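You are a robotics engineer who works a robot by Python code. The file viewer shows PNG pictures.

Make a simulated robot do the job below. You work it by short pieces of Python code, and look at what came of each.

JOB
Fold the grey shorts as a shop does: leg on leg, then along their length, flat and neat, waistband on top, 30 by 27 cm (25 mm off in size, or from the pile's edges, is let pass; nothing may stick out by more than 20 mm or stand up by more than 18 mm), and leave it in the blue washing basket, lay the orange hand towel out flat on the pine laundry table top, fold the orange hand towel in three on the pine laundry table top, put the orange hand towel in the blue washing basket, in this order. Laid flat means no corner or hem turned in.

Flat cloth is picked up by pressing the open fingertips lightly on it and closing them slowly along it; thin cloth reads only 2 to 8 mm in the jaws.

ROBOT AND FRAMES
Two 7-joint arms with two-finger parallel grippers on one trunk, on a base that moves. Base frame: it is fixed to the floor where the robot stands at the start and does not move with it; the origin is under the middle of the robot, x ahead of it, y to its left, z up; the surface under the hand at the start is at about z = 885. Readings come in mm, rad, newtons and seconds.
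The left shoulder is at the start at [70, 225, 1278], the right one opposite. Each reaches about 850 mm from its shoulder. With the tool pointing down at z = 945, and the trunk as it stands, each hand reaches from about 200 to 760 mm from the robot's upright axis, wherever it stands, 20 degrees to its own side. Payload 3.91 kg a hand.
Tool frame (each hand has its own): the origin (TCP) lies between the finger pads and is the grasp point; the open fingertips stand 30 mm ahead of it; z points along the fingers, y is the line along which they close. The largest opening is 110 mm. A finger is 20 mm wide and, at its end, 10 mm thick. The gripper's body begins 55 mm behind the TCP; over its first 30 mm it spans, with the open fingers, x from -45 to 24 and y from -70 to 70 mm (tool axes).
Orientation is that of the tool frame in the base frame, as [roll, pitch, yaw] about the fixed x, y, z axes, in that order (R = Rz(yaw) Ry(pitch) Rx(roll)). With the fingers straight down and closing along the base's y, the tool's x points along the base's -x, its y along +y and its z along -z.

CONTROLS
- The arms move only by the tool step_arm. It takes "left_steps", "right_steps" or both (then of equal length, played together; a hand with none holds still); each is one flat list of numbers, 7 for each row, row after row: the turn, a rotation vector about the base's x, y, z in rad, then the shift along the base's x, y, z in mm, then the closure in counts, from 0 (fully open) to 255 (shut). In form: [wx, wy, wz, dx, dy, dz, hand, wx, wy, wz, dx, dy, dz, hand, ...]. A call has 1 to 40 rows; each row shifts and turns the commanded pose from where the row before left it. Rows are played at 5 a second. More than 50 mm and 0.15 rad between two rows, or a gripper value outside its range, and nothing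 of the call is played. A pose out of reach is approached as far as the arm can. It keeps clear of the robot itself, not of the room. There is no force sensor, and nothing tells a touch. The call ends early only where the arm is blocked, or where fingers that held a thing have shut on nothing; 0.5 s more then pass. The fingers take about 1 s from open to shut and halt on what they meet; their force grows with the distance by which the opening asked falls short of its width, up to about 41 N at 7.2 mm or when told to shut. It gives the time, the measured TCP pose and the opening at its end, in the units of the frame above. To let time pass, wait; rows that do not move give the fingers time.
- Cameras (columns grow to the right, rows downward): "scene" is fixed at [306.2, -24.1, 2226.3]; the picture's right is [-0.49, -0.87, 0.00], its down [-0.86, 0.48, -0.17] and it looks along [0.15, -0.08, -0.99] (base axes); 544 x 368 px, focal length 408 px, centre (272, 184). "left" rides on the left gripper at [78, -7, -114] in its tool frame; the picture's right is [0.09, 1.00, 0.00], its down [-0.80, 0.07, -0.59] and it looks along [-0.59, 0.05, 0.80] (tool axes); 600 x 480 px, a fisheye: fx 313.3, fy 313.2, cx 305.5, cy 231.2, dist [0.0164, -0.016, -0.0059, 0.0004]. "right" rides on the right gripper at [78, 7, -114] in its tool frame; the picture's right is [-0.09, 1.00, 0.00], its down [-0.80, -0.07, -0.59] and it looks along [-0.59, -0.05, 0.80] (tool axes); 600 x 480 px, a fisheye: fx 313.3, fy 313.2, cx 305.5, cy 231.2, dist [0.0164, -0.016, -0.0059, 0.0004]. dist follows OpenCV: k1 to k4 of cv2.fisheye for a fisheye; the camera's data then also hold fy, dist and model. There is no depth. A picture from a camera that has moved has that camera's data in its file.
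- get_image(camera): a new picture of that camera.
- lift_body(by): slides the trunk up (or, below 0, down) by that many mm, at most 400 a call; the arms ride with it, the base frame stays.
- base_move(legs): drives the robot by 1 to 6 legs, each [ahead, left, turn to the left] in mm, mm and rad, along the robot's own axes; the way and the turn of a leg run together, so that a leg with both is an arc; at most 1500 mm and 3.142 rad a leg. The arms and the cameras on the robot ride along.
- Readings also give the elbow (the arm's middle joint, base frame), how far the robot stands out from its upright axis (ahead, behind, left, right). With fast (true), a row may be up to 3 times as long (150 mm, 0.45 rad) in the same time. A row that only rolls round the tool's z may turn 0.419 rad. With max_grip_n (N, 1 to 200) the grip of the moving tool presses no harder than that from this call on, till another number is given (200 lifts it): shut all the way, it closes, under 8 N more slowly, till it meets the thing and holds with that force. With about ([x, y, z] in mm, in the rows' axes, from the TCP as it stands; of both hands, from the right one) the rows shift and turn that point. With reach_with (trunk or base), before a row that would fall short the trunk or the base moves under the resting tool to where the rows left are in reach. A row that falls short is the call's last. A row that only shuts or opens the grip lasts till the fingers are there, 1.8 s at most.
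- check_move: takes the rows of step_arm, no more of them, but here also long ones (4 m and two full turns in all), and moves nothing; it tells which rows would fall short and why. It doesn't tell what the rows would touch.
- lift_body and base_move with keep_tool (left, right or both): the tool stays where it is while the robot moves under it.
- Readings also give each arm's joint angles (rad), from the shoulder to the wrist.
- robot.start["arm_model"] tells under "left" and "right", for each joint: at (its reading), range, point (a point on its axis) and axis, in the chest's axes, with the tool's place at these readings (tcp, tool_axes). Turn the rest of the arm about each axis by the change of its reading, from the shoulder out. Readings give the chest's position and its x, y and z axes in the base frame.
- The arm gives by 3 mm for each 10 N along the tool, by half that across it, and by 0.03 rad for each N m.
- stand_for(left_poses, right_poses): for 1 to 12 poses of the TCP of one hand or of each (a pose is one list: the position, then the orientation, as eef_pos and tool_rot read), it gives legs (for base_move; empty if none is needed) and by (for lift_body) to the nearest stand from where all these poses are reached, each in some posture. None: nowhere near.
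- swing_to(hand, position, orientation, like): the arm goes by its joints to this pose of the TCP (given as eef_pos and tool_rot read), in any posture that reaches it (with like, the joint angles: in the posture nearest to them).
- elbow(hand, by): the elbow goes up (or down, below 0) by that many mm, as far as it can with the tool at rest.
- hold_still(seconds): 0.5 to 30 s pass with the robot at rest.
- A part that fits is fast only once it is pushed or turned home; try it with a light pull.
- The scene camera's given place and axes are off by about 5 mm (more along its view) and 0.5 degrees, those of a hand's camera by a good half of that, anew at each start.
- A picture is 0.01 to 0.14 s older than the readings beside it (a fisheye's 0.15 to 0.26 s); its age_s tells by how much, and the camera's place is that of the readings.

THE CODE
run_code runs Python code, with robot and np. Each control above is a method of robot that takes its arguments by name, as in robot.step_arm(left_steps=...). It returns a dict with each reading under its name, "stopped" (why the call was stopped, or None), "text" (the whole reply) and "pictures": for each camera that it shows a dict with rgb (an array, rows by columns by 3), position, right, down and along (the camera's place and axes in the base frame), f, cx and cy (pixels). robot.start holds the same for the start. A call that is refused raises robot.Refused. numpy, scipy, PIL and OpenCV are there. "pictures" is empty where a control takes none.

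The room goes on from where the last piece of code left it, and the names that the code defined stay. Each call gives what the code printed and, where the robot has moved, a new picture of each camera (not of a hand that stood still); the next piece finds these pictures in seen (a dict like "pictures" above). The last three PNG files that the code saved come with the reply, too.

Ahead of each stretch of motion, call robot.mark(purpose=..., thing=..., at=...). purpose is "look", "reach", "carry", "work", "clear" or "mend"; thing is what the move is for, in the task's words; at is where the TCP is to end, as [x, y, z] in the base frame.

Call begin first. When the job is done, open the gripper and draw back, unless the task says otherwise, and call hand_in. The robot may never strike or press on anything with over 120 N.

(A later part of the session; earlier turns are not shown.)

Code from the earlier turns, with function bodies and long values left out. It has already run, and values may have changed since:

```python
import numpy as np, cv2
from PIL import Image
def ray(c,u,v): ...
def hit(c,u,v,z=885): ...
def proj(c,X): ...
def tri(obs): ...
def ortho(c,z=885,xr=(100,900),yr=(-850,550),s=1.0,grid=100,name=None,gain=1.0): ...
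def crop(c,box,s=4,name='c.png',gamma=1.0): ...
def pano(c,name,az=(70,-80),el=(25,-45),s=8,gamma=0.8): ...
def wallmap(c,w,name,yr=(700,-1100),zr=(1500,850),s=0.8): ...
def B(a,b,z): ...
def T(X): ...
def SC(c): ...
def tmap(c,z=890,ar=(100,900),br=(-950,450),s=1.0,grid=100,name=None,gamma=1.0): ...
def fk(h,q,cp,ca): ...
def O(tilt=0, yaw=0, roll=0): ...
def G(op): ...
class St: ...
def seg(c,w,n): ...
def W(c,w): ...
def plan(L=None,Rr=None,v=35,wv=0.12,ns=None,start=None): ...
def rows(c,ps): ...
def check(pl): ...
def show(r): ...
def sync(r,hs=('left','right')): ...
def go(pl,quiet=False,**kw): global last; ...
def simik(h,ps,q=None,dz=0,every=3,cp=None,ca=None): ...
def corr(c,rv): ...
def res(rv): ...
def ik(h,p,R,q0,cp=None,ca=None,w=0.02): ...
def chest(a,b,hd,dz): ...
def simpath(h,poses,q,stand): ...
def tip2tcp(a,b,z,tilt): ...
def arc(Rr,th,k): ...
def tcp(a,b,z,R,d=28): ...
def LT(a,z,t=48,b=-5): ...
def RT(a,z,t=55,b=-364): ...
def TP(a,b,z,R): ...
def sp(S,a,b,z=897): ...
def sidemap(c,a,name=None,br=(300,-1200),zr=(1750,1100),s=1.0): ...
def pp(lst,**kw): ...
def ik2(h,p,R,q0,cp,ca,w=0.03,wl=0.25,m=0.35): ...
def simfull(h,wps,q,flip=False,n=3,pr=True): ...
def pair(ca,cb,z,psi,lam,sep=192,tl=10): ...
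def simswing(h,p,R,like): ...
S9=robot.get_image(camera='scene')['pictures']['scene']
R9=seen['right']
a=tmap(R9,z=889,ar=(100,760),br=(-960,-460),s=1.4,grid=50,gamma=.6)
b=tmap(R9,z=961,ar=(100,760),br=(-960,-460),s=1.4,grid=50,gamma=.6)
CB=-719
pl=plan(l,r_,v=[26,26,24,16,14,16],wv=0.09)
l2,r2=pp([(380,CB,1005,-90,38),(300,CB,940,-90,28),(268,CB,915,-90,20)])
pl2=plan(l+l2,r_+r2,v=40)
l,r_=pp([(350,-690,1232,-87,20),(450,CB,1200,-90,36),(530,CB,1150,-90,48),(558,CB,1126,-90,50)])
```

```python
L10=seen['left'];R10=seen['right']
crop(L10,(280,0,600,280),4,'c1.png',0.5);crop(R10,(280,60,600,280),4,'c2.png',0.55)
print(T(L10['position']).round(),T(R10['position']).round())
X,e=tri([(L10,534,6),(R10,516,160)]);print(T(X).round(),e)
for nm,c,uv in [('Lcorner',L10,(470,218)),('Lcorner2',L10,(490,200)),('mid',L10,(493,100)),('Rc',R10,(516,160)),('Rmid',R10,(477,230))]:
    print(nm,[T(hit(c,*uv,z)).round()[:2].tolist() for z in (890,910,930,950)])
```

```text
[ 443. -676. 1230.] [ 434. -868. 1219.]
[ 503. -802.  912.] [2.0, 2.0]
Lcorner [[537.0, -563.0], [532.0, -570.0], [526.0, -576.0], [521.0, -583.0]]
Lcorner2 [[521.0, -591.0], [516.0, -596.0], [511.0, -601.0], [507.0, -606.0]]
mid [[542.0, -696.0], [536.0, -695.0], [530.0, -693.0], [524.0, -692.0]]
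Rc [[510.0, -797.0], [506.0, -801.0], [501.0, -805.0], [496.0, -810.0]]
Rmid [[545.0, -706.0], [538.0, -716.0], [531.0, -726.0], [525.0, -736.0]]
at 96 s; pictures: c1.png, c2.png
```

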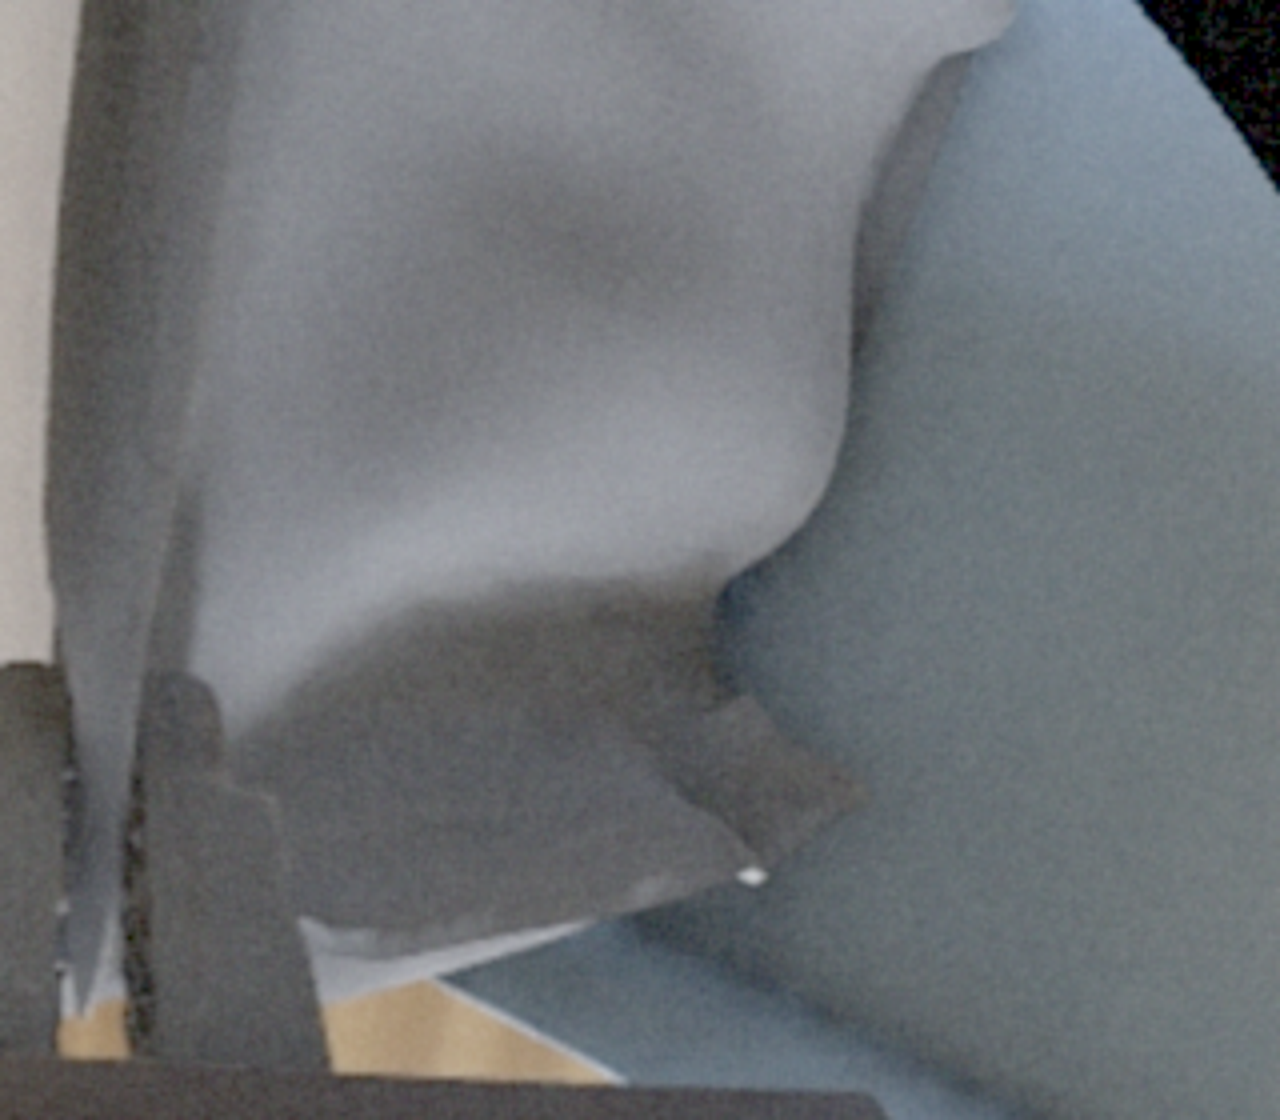

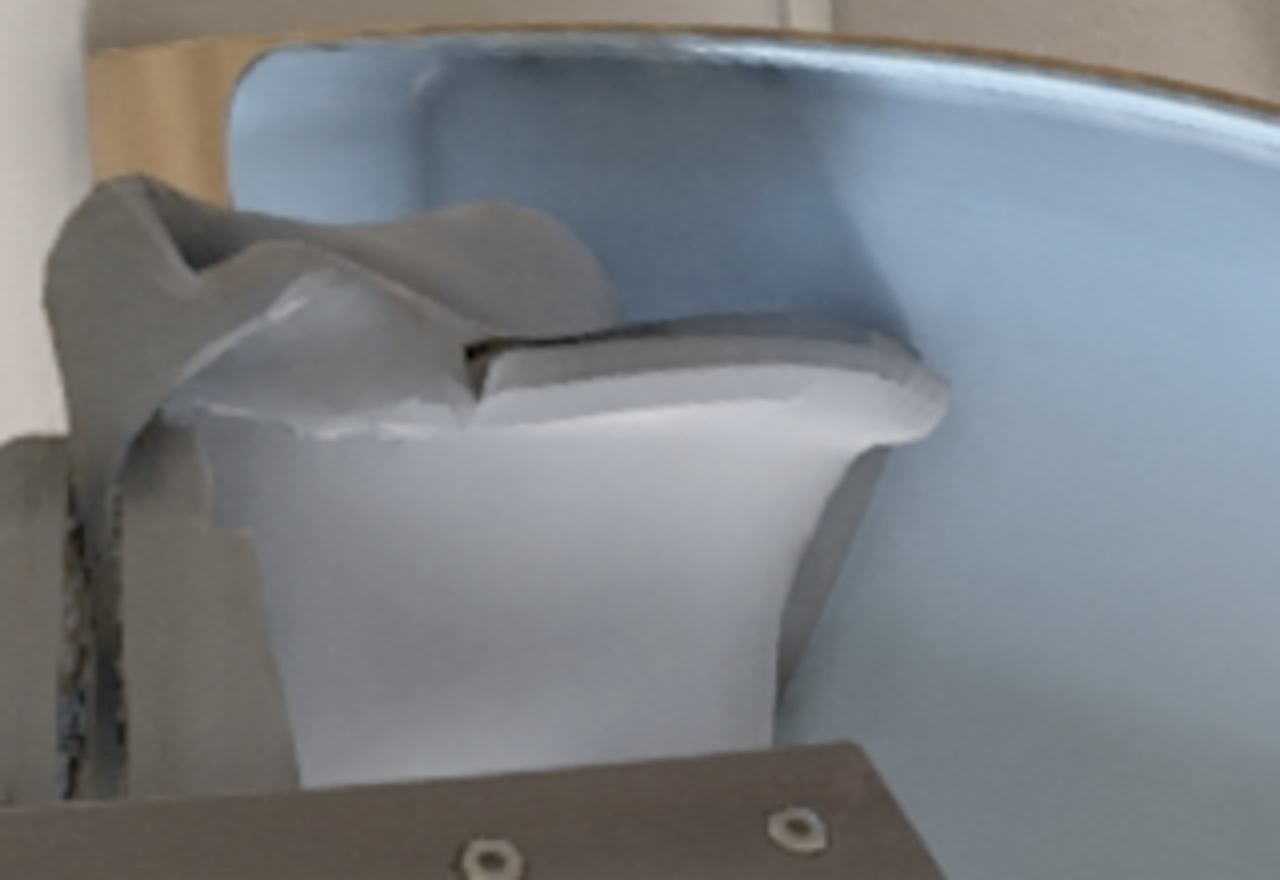

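```python
robot.mark(purpose='work',thing='grey shorts',at=list(B(260,-812,940)))
l,r_=pp([(545,CB,1108,-90,50),(490,CB,1088,-90,48),(425,CB,1058,-90,44)])
r=go(plan(l,r_,v=14,wv=0.09))
L10=robot.get_image(camera='left')['pictures']['left'];R10=robot.get_image(camera='right')['pictures']['right']
crop(L10,(240,0,560,280),4,'c1.png',0.5);crop(R10,(240,60,560,280),4,'c2.png',0.55)
```

```text
left T [ 403.3 -619.  1078.9] err [-1.2 -1.2 -0.4] rot err 0.008 open 6.4 elbow [ 343. -365. 1428.] q [1.951, -0.162, -2.168, 1.524, -1.347, -0.267, -0.829]
right T [ 402.  -811.8 1078.1] err [-2.5 -2.  -1.2] rot err 0.006 open 4.4 elbow [ -45. -762. 1382.] q [1.827, 0.651, -2.166, 1.527, -0.421, -0.113, 0.255]
t 99.6 stopped None chest [9.7, -265.5, 1329.4]
at 100 s; pictures: scene, right, left, c1.png, c2.png
```

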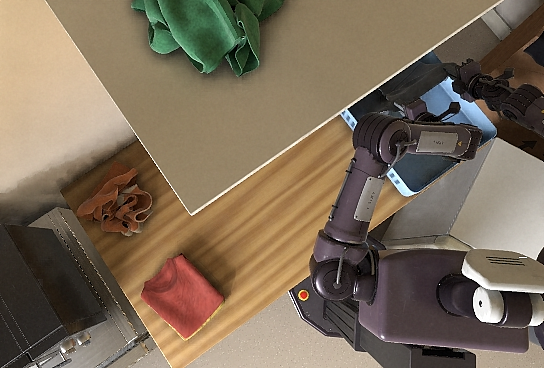

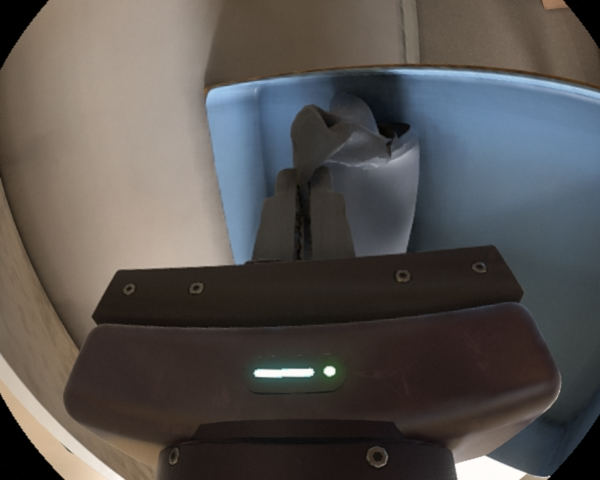

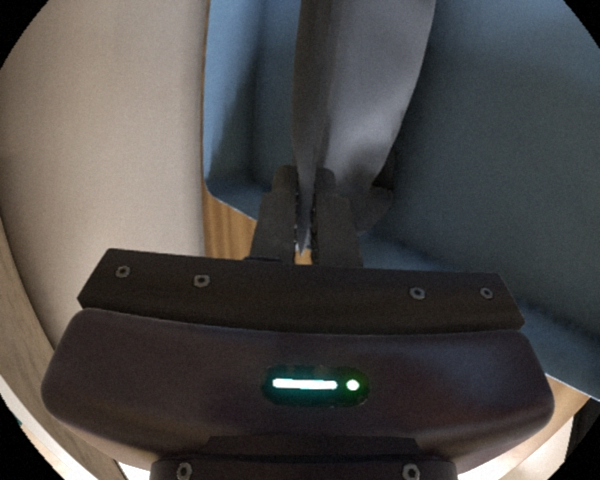

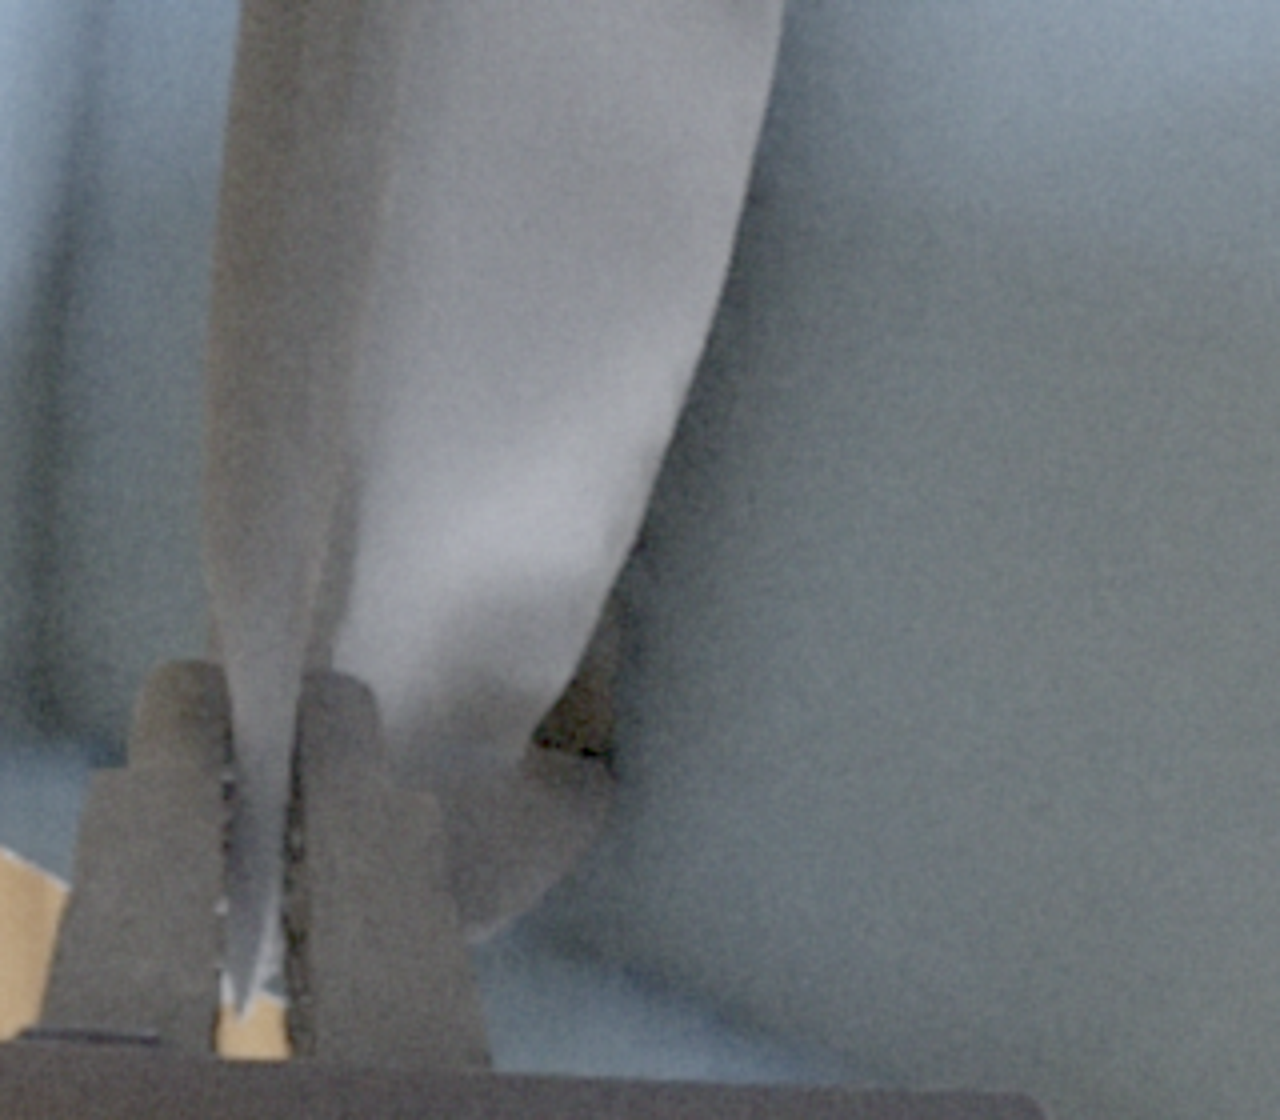

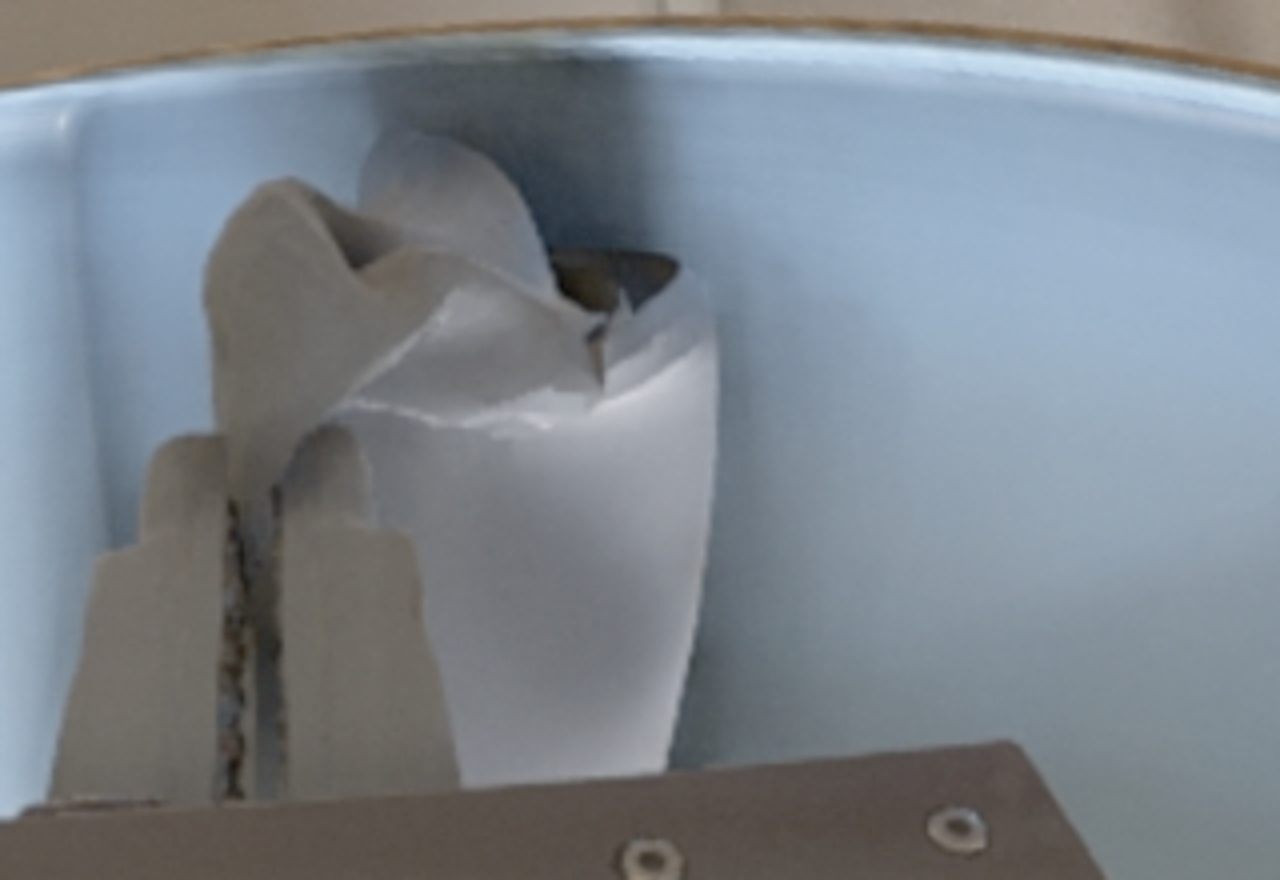

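```python
print(T(L10['position']).round())
for nm,uv in [('tip',(393,191)),('flap in',(372,186)),('side',(359,234)),('inner',(398,140)),('mid',(420,80))]:
    print(nm,[T(hit(L10,*uv,z)).round()[:2].tolist() for z in (890,910,930,950)])
crop(L10,(310,110,430,260),8,'c1.png',0.45)
S10=robot.get_image(camera='scene')['pictures']['scene']
crop(S10,(330,50,470,170),8,'c2.png',0.5)
```

```text
[ 322. -676. 1173.]
tip [[454.0, -583.0], [444.0, -590.0], [435.0, -596.0], [426.0, -603.0]]
flap in [[479.0, -581.0], [468.0, -588.0], [457.0, -594.0], [446.0, -601.0]]
side [[485.0, -521.0], [474.0, -532.0], [462.0, -543.0], [451.0, -554.0]]
inner [[458.0, -635.0], [448.0, -638.0], [439.0, -641.0], [429.0, -644.0]]
mid [[444.0, -697.0], [435.0, -696.0], [427.0, -694.0], [418.0, -693.0]]
at 100 s; pictures: c1.png, c2.png
```

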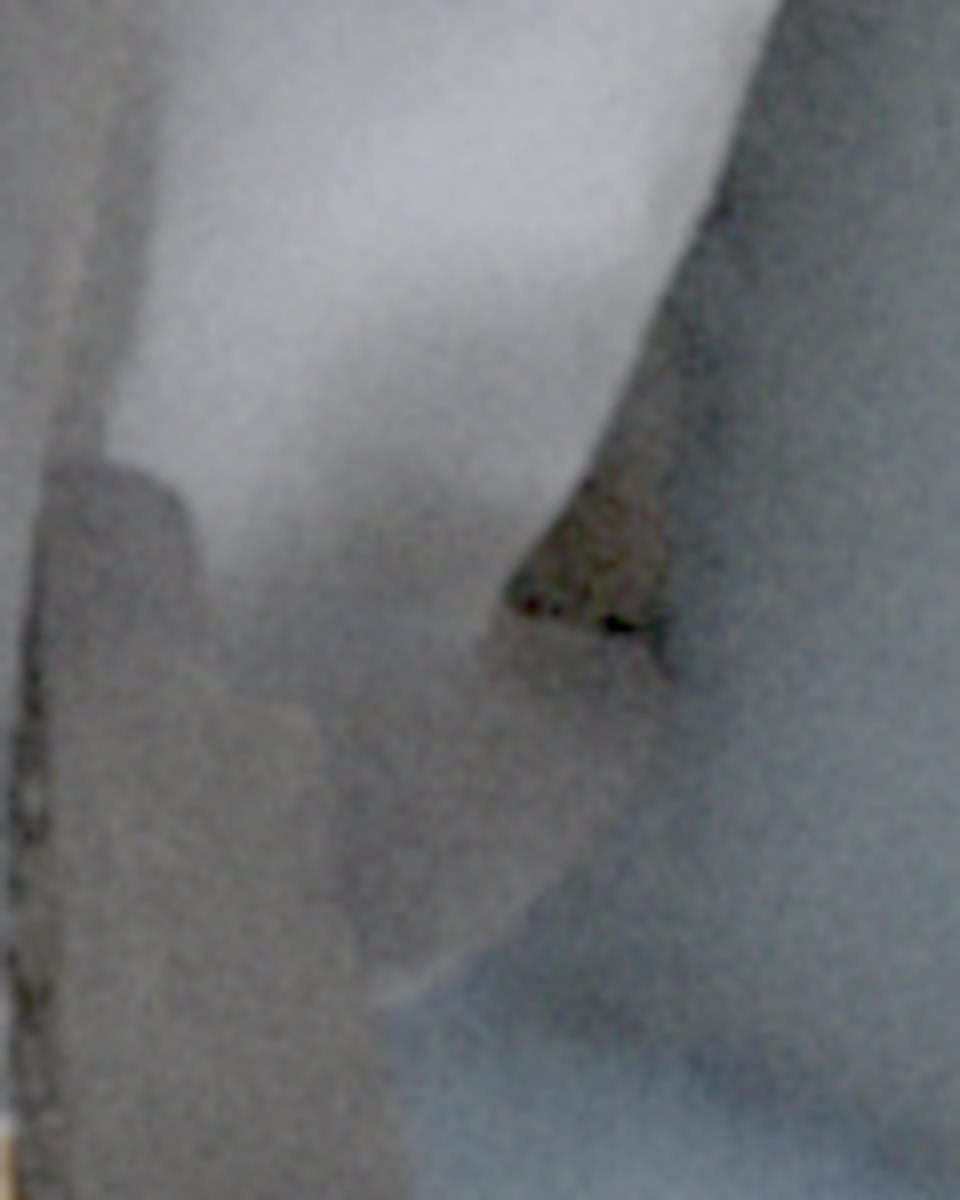

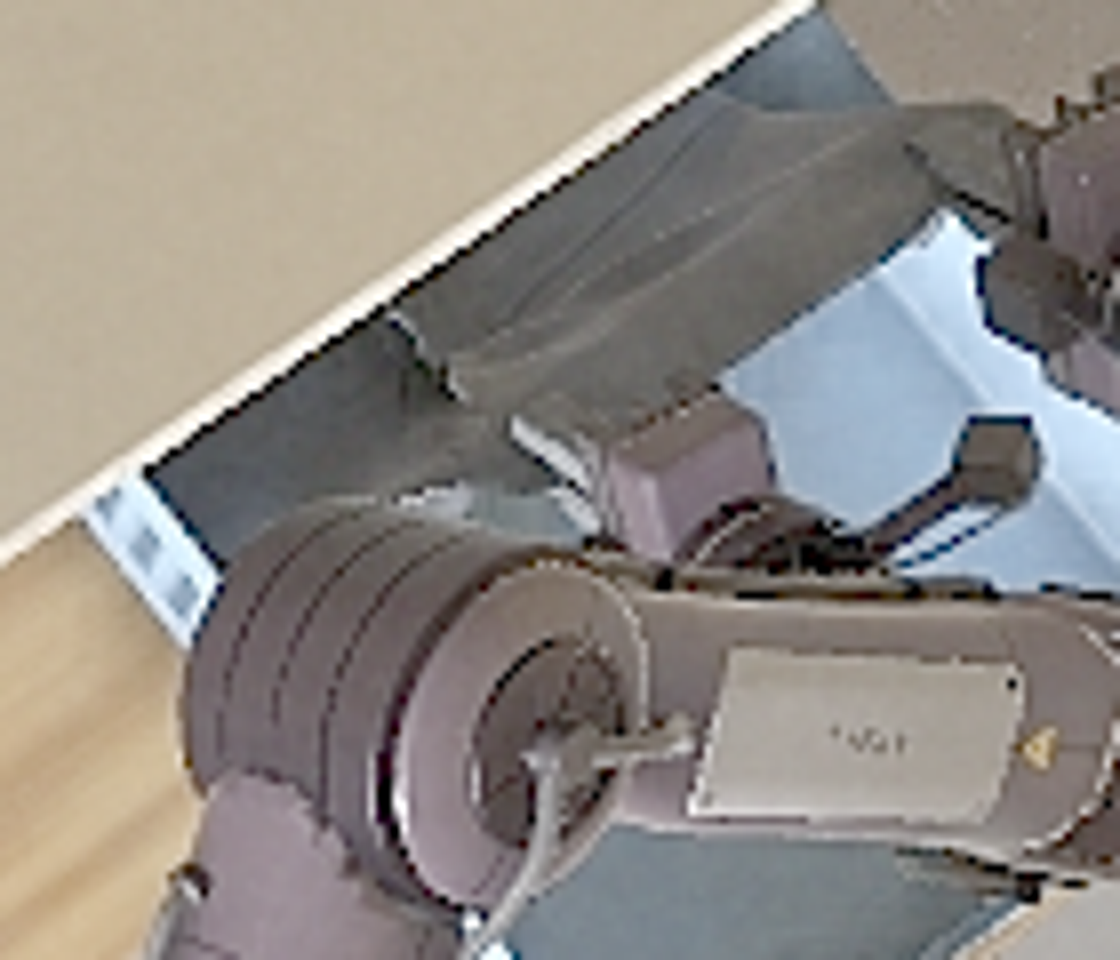

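```python
robot.mark(purpose='mend',thing='grey shorts',at=list(B(425,-815,1078)))
l,r_=pp([(460,-715,1140,-90,46),(505,-695,1205,-90,50),(528,-622,1203,-90,50)])
pl=plan(l,r_,v=22,wv=0.09);c=check(pl)
if 'every row' in c['text']: r=go(pl)
L10=robot.get_image(camera='left')['pictures']['left'];R10=robot.get_image(camera='right')['pictures']['right']
crop(L10,(280,0,600,280),4,'c1.png',0.5)
```

```text
every row is in reach
left T [ 506.8 -519.8 1222.2] err [1.5 1.  0.2] rot err 0.007 open 6.4 elbow [ 379. -231. 1529.] q [2.361, 0.255, -2.22, 1.892, -1.325, -0.215, -1.016]
right T [ 505.9 -712.6 1221.1] err [ 0.5  0.2 -0.9] rot err 0.003 open 4.4 elbow [  23. -717. 1437.] q [1.983, 0.367, -1.976, 1.428, -0.644, -0.108, 0.511]
t 103.4 stopped None chest [12.0, -262.3, 1328.5]
at 105 s; pictures: scene, right, left, c1.png
```

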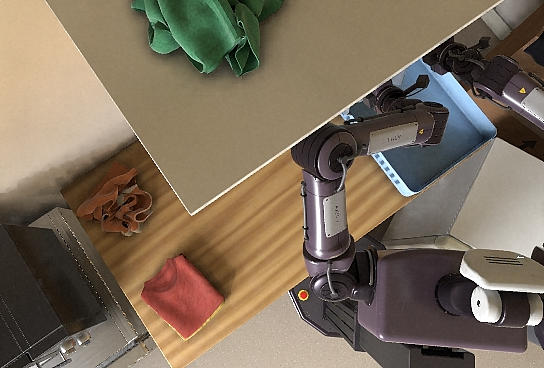

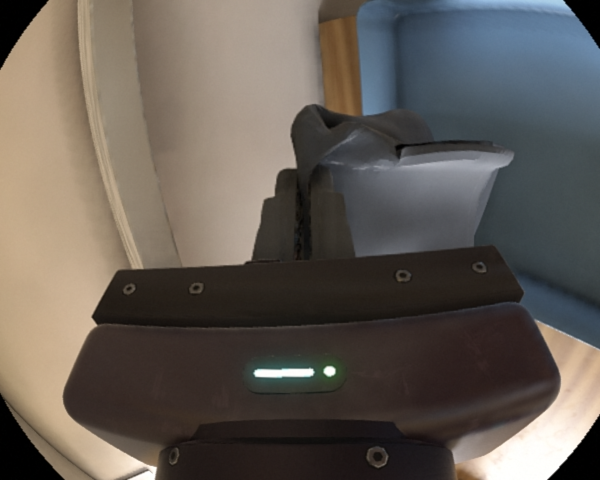

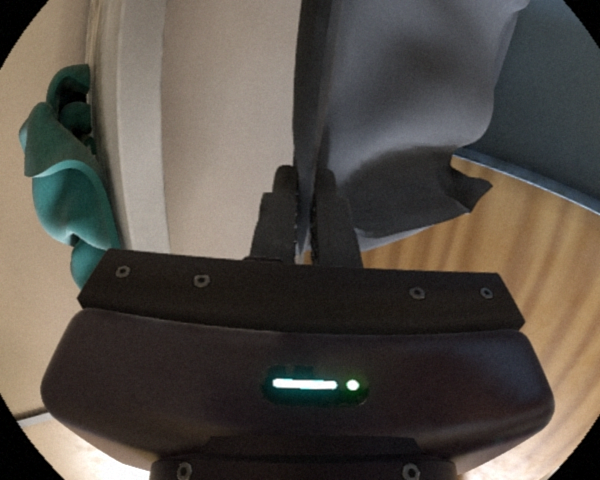

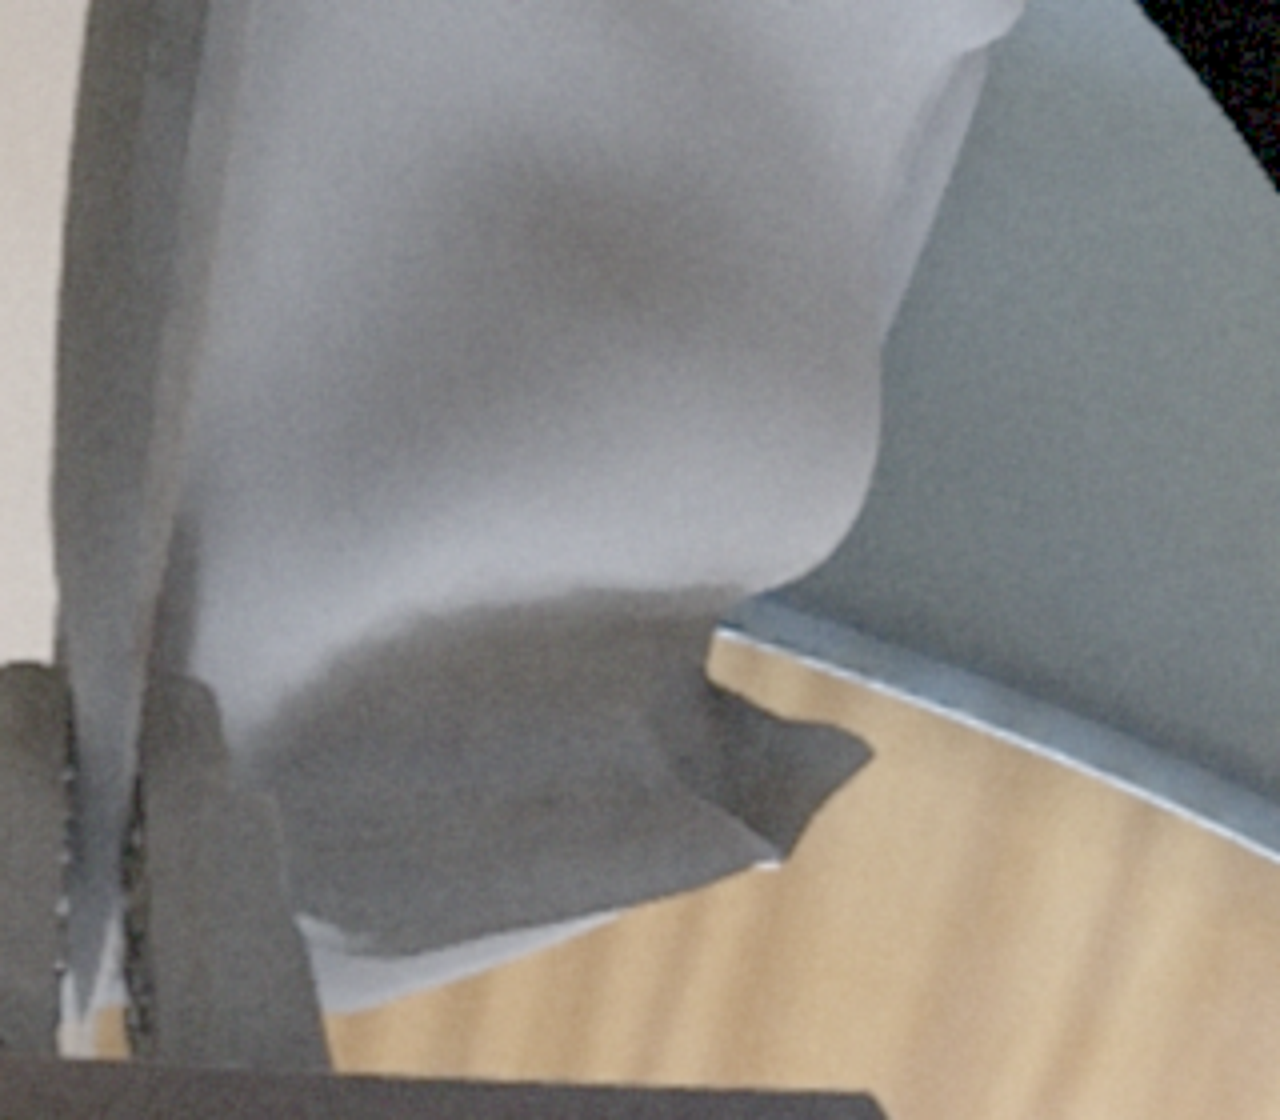

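```python
l,r_=pp([(520,-626,1160,-90,50),(500,-665,1118,-90,48)])
r=go(plan(l,r_,v=14,wv=0.09))
L10=robot.get_image(camera='left')['pictures']['left']
crop(L10,(260,0,580,280),4,'c1.png',0.5)
```

```text
left T [ 477.9 -564.8 1138. ] err [-0.2 -1.   0.2] rot err 0.006 open 6.4 elbow [ 376. -300. 1483.] q [2.147, 0.07, -2.238, 1.747, -1.292, -0.283, -0.901]
right T [ 476.8 -757.5 1136.7] err [-1.2 -1.7 -1.1] rot err 0.004 open 4.4 elbow [   8. -738. 1401.] q [1.866, 0.456, -2.072, 1.442, -0.504, -0.141, 0.398]
t 108.7 stopped None chest [11.3, -264.9, 1329.4]
at 110 s; pictures: scene, right, left, c1.png
```

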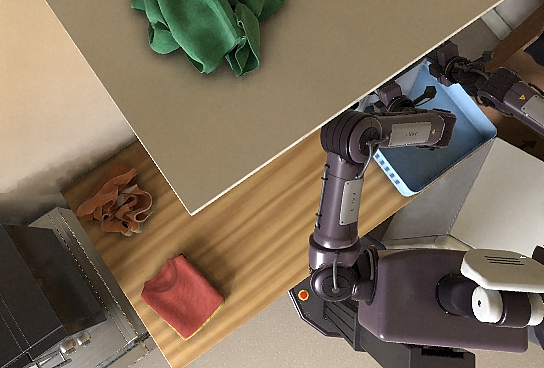

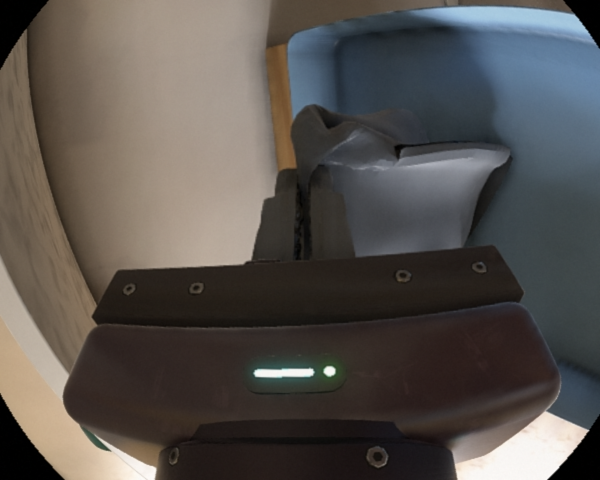

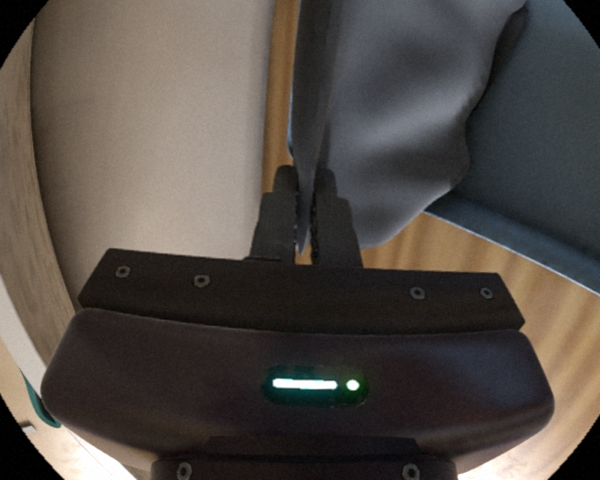

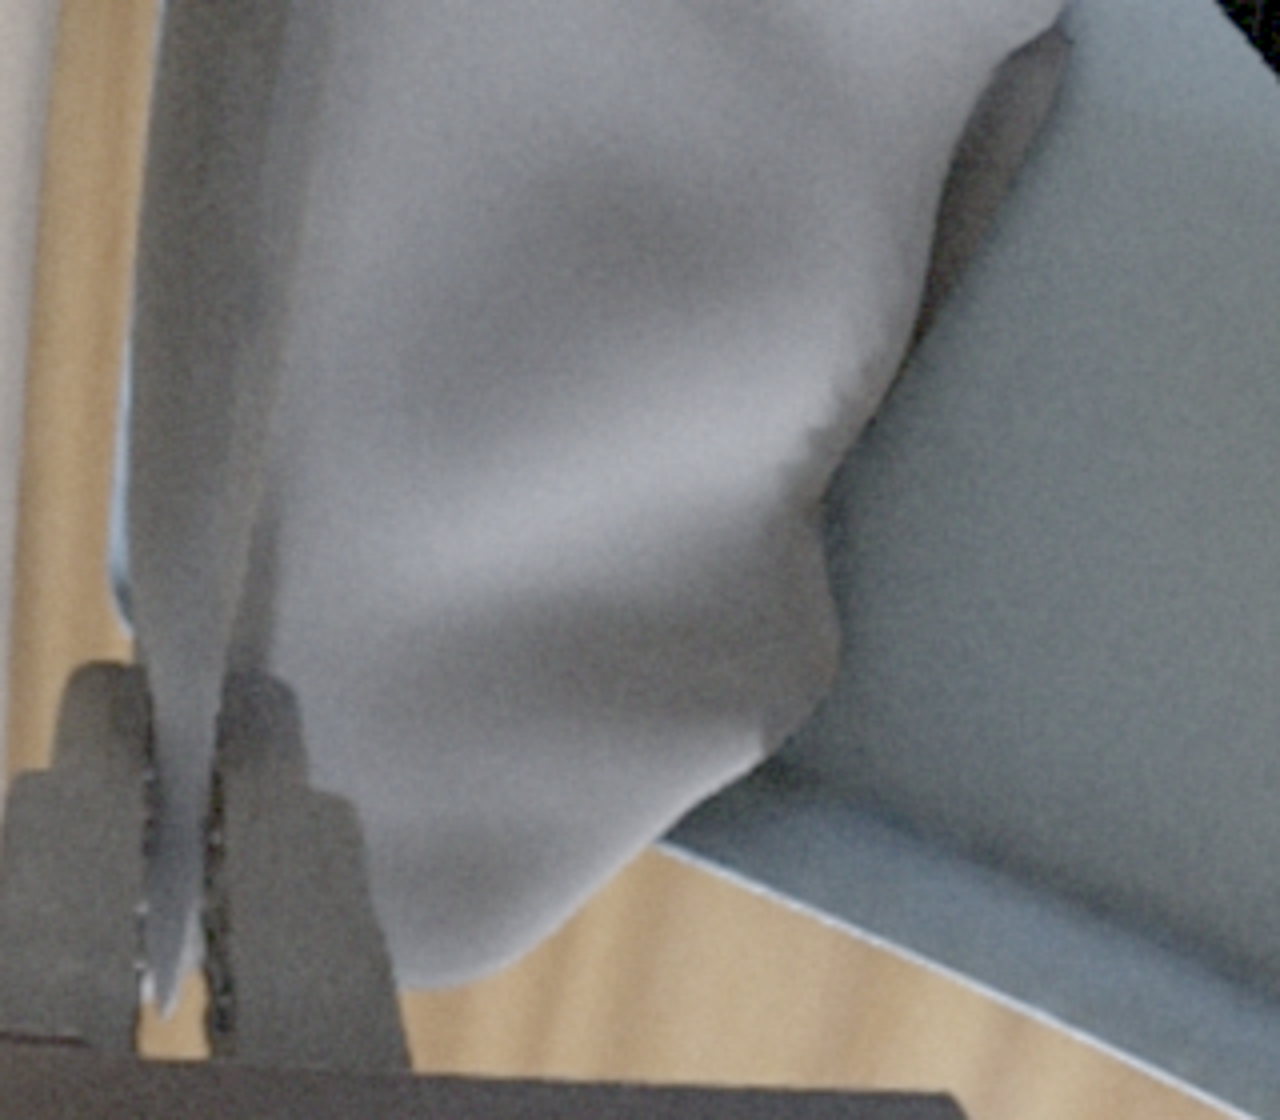

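```python
robot.mark(purpose='work',thing='grey shorts',at=list(B(255,-815,940)))
l,r_=pp([(470,-700,1092,-90,46),(425,-724,1062,-90,44),(385,-724,1030,-90,40)])
r=go(plan(l,r_,v=14,wv=0.09))
L10=robot.get_image(camera='left')['pictures']['left'];S10=robot.get_image(camera='scene')['pictures']['scene']
crop(L10,(200,0,520,280),4,'c1.png',0.5)
crop(S10,(330,50,470,170),8,'c2.png',0.5)
```

```text
left T [ 364.6 -623.7 1052.6] err [-1.4 -0.9 -0. ] rot err 0.004 open 6.4 elbow [ 327. -379. 1418.] q [1.925, -0.236, -2.171, 1.508, -1.318, -0.211, -0.763]
right T [ 363.7 -816.7 1051.5] err [-2.3 -1.9 -1.1] rot err 0.008 open 4.4 elbow [ -68. -768. 1372.] q [1.805, 0.733, -2.168, 1.59, -0.461, -0.129, 0.199]
t 112.6 stopped None chest [9.5, -265.6, 1328.6]
at 113 s; pictures: scene, right, left, c1.png, c2.png
```

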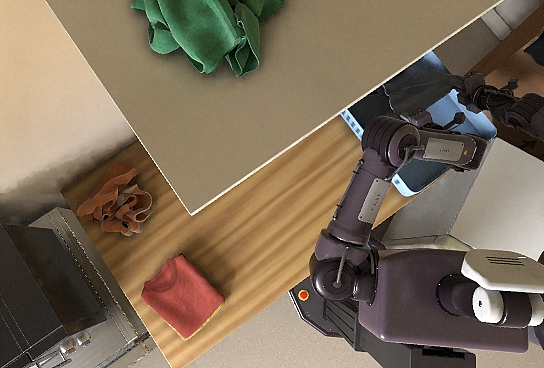

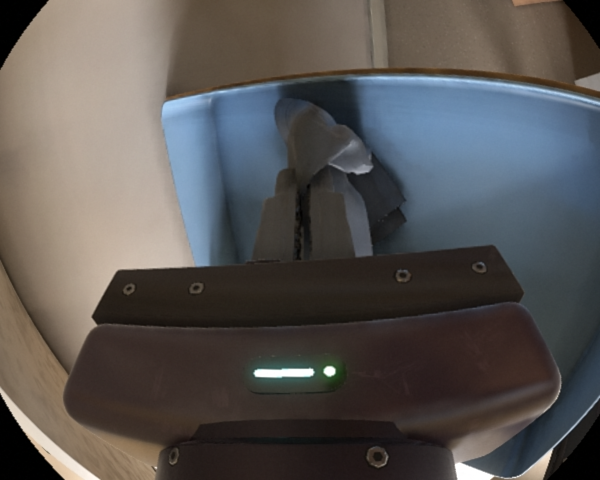

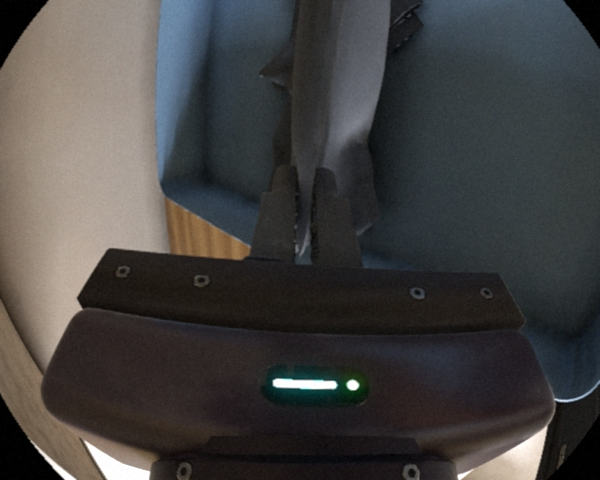

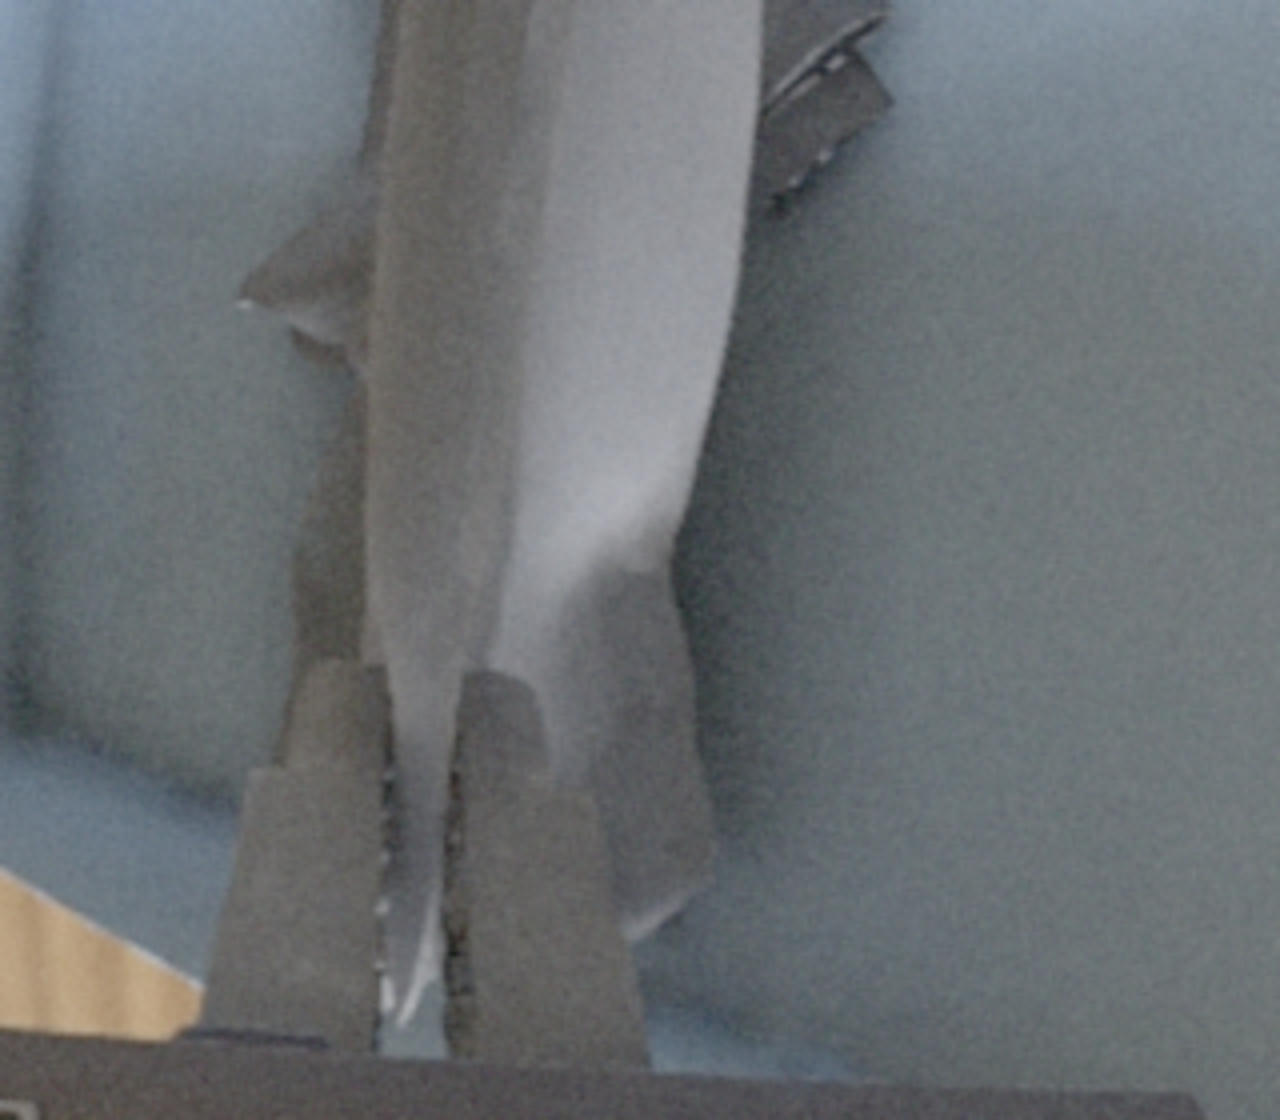

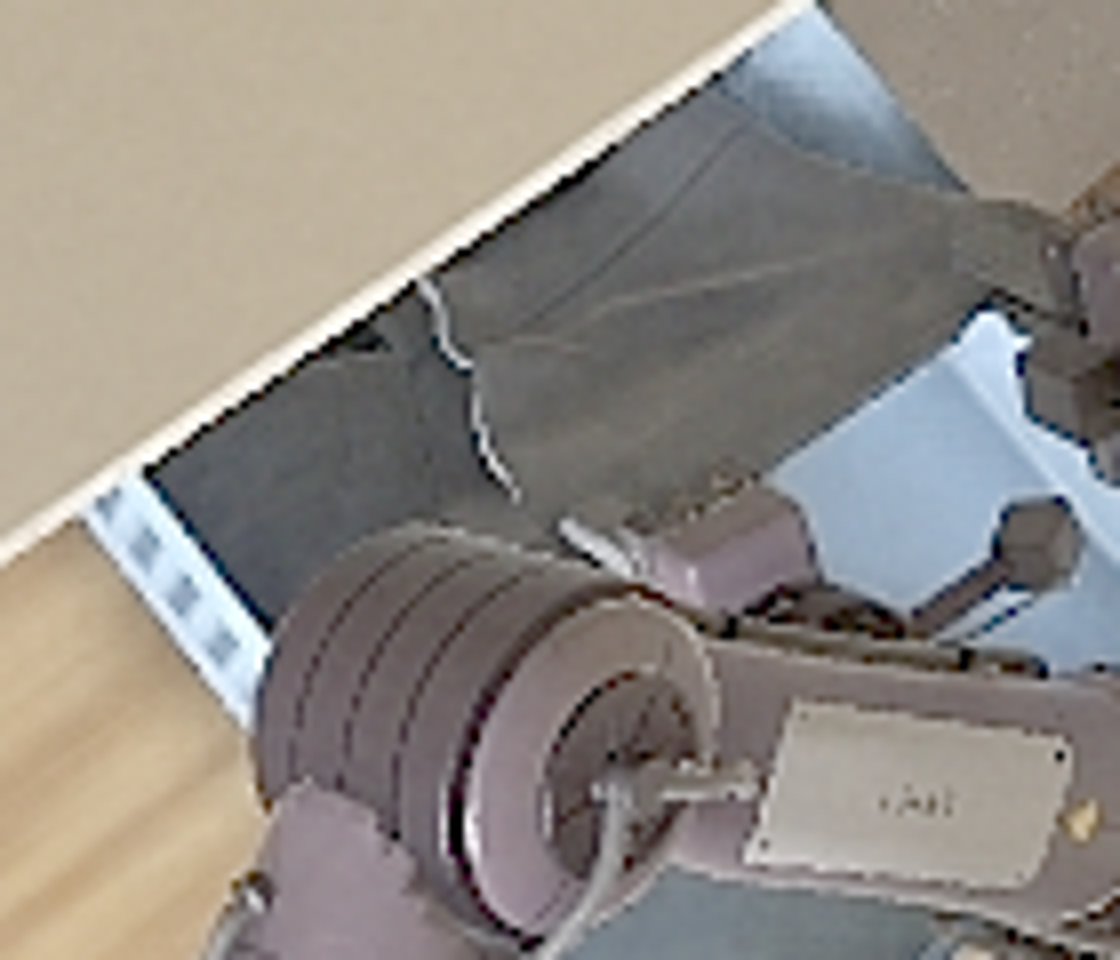

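```python
robot.mark(purpose='mend',thing='grey shorts',at=list(B(535,-810,1148)))
l,r_=pp([(440,-724,1100,-90,45),(480,-722,1134,-90,48),(556,-719,1130,-90,50)])
r=go(plan(l,r_,v=20,wv=0.09))
L10=robot.get_image(camera='left')['pictures']['left'];R10=robot.get_image(camera='right')['pictures']['right']
crop(L10,(280,0,600,280),4,'c1.png',0.5);crop(R10,(280,60,600,280),4,'c2.png',0.55)
```

```text
left T [ 532.3 -618.1 1149.6] err [-1.1 -0.3  0.6] rot err 0.004 open 6.4 elbow [ 368. -323. 1465.] q [2.087, -0.003, -2.3, 1.433, -1.192, -0.239, -1.117]
right T [ 532.1 -811.  1148.4] err [-1.2 -1.2 -0.6] rot err 0.005 open 4.4 elbow [  50. -719. 1376.] q [1.761, 0.309, -2.009, 1.035, -0.478, 0.045, 0.269]
t 116.0 stopped None chest [11.2, -264.9, 1328.5]
at 117 s; pictures: scene, right, left, c1.png, c2.png
```

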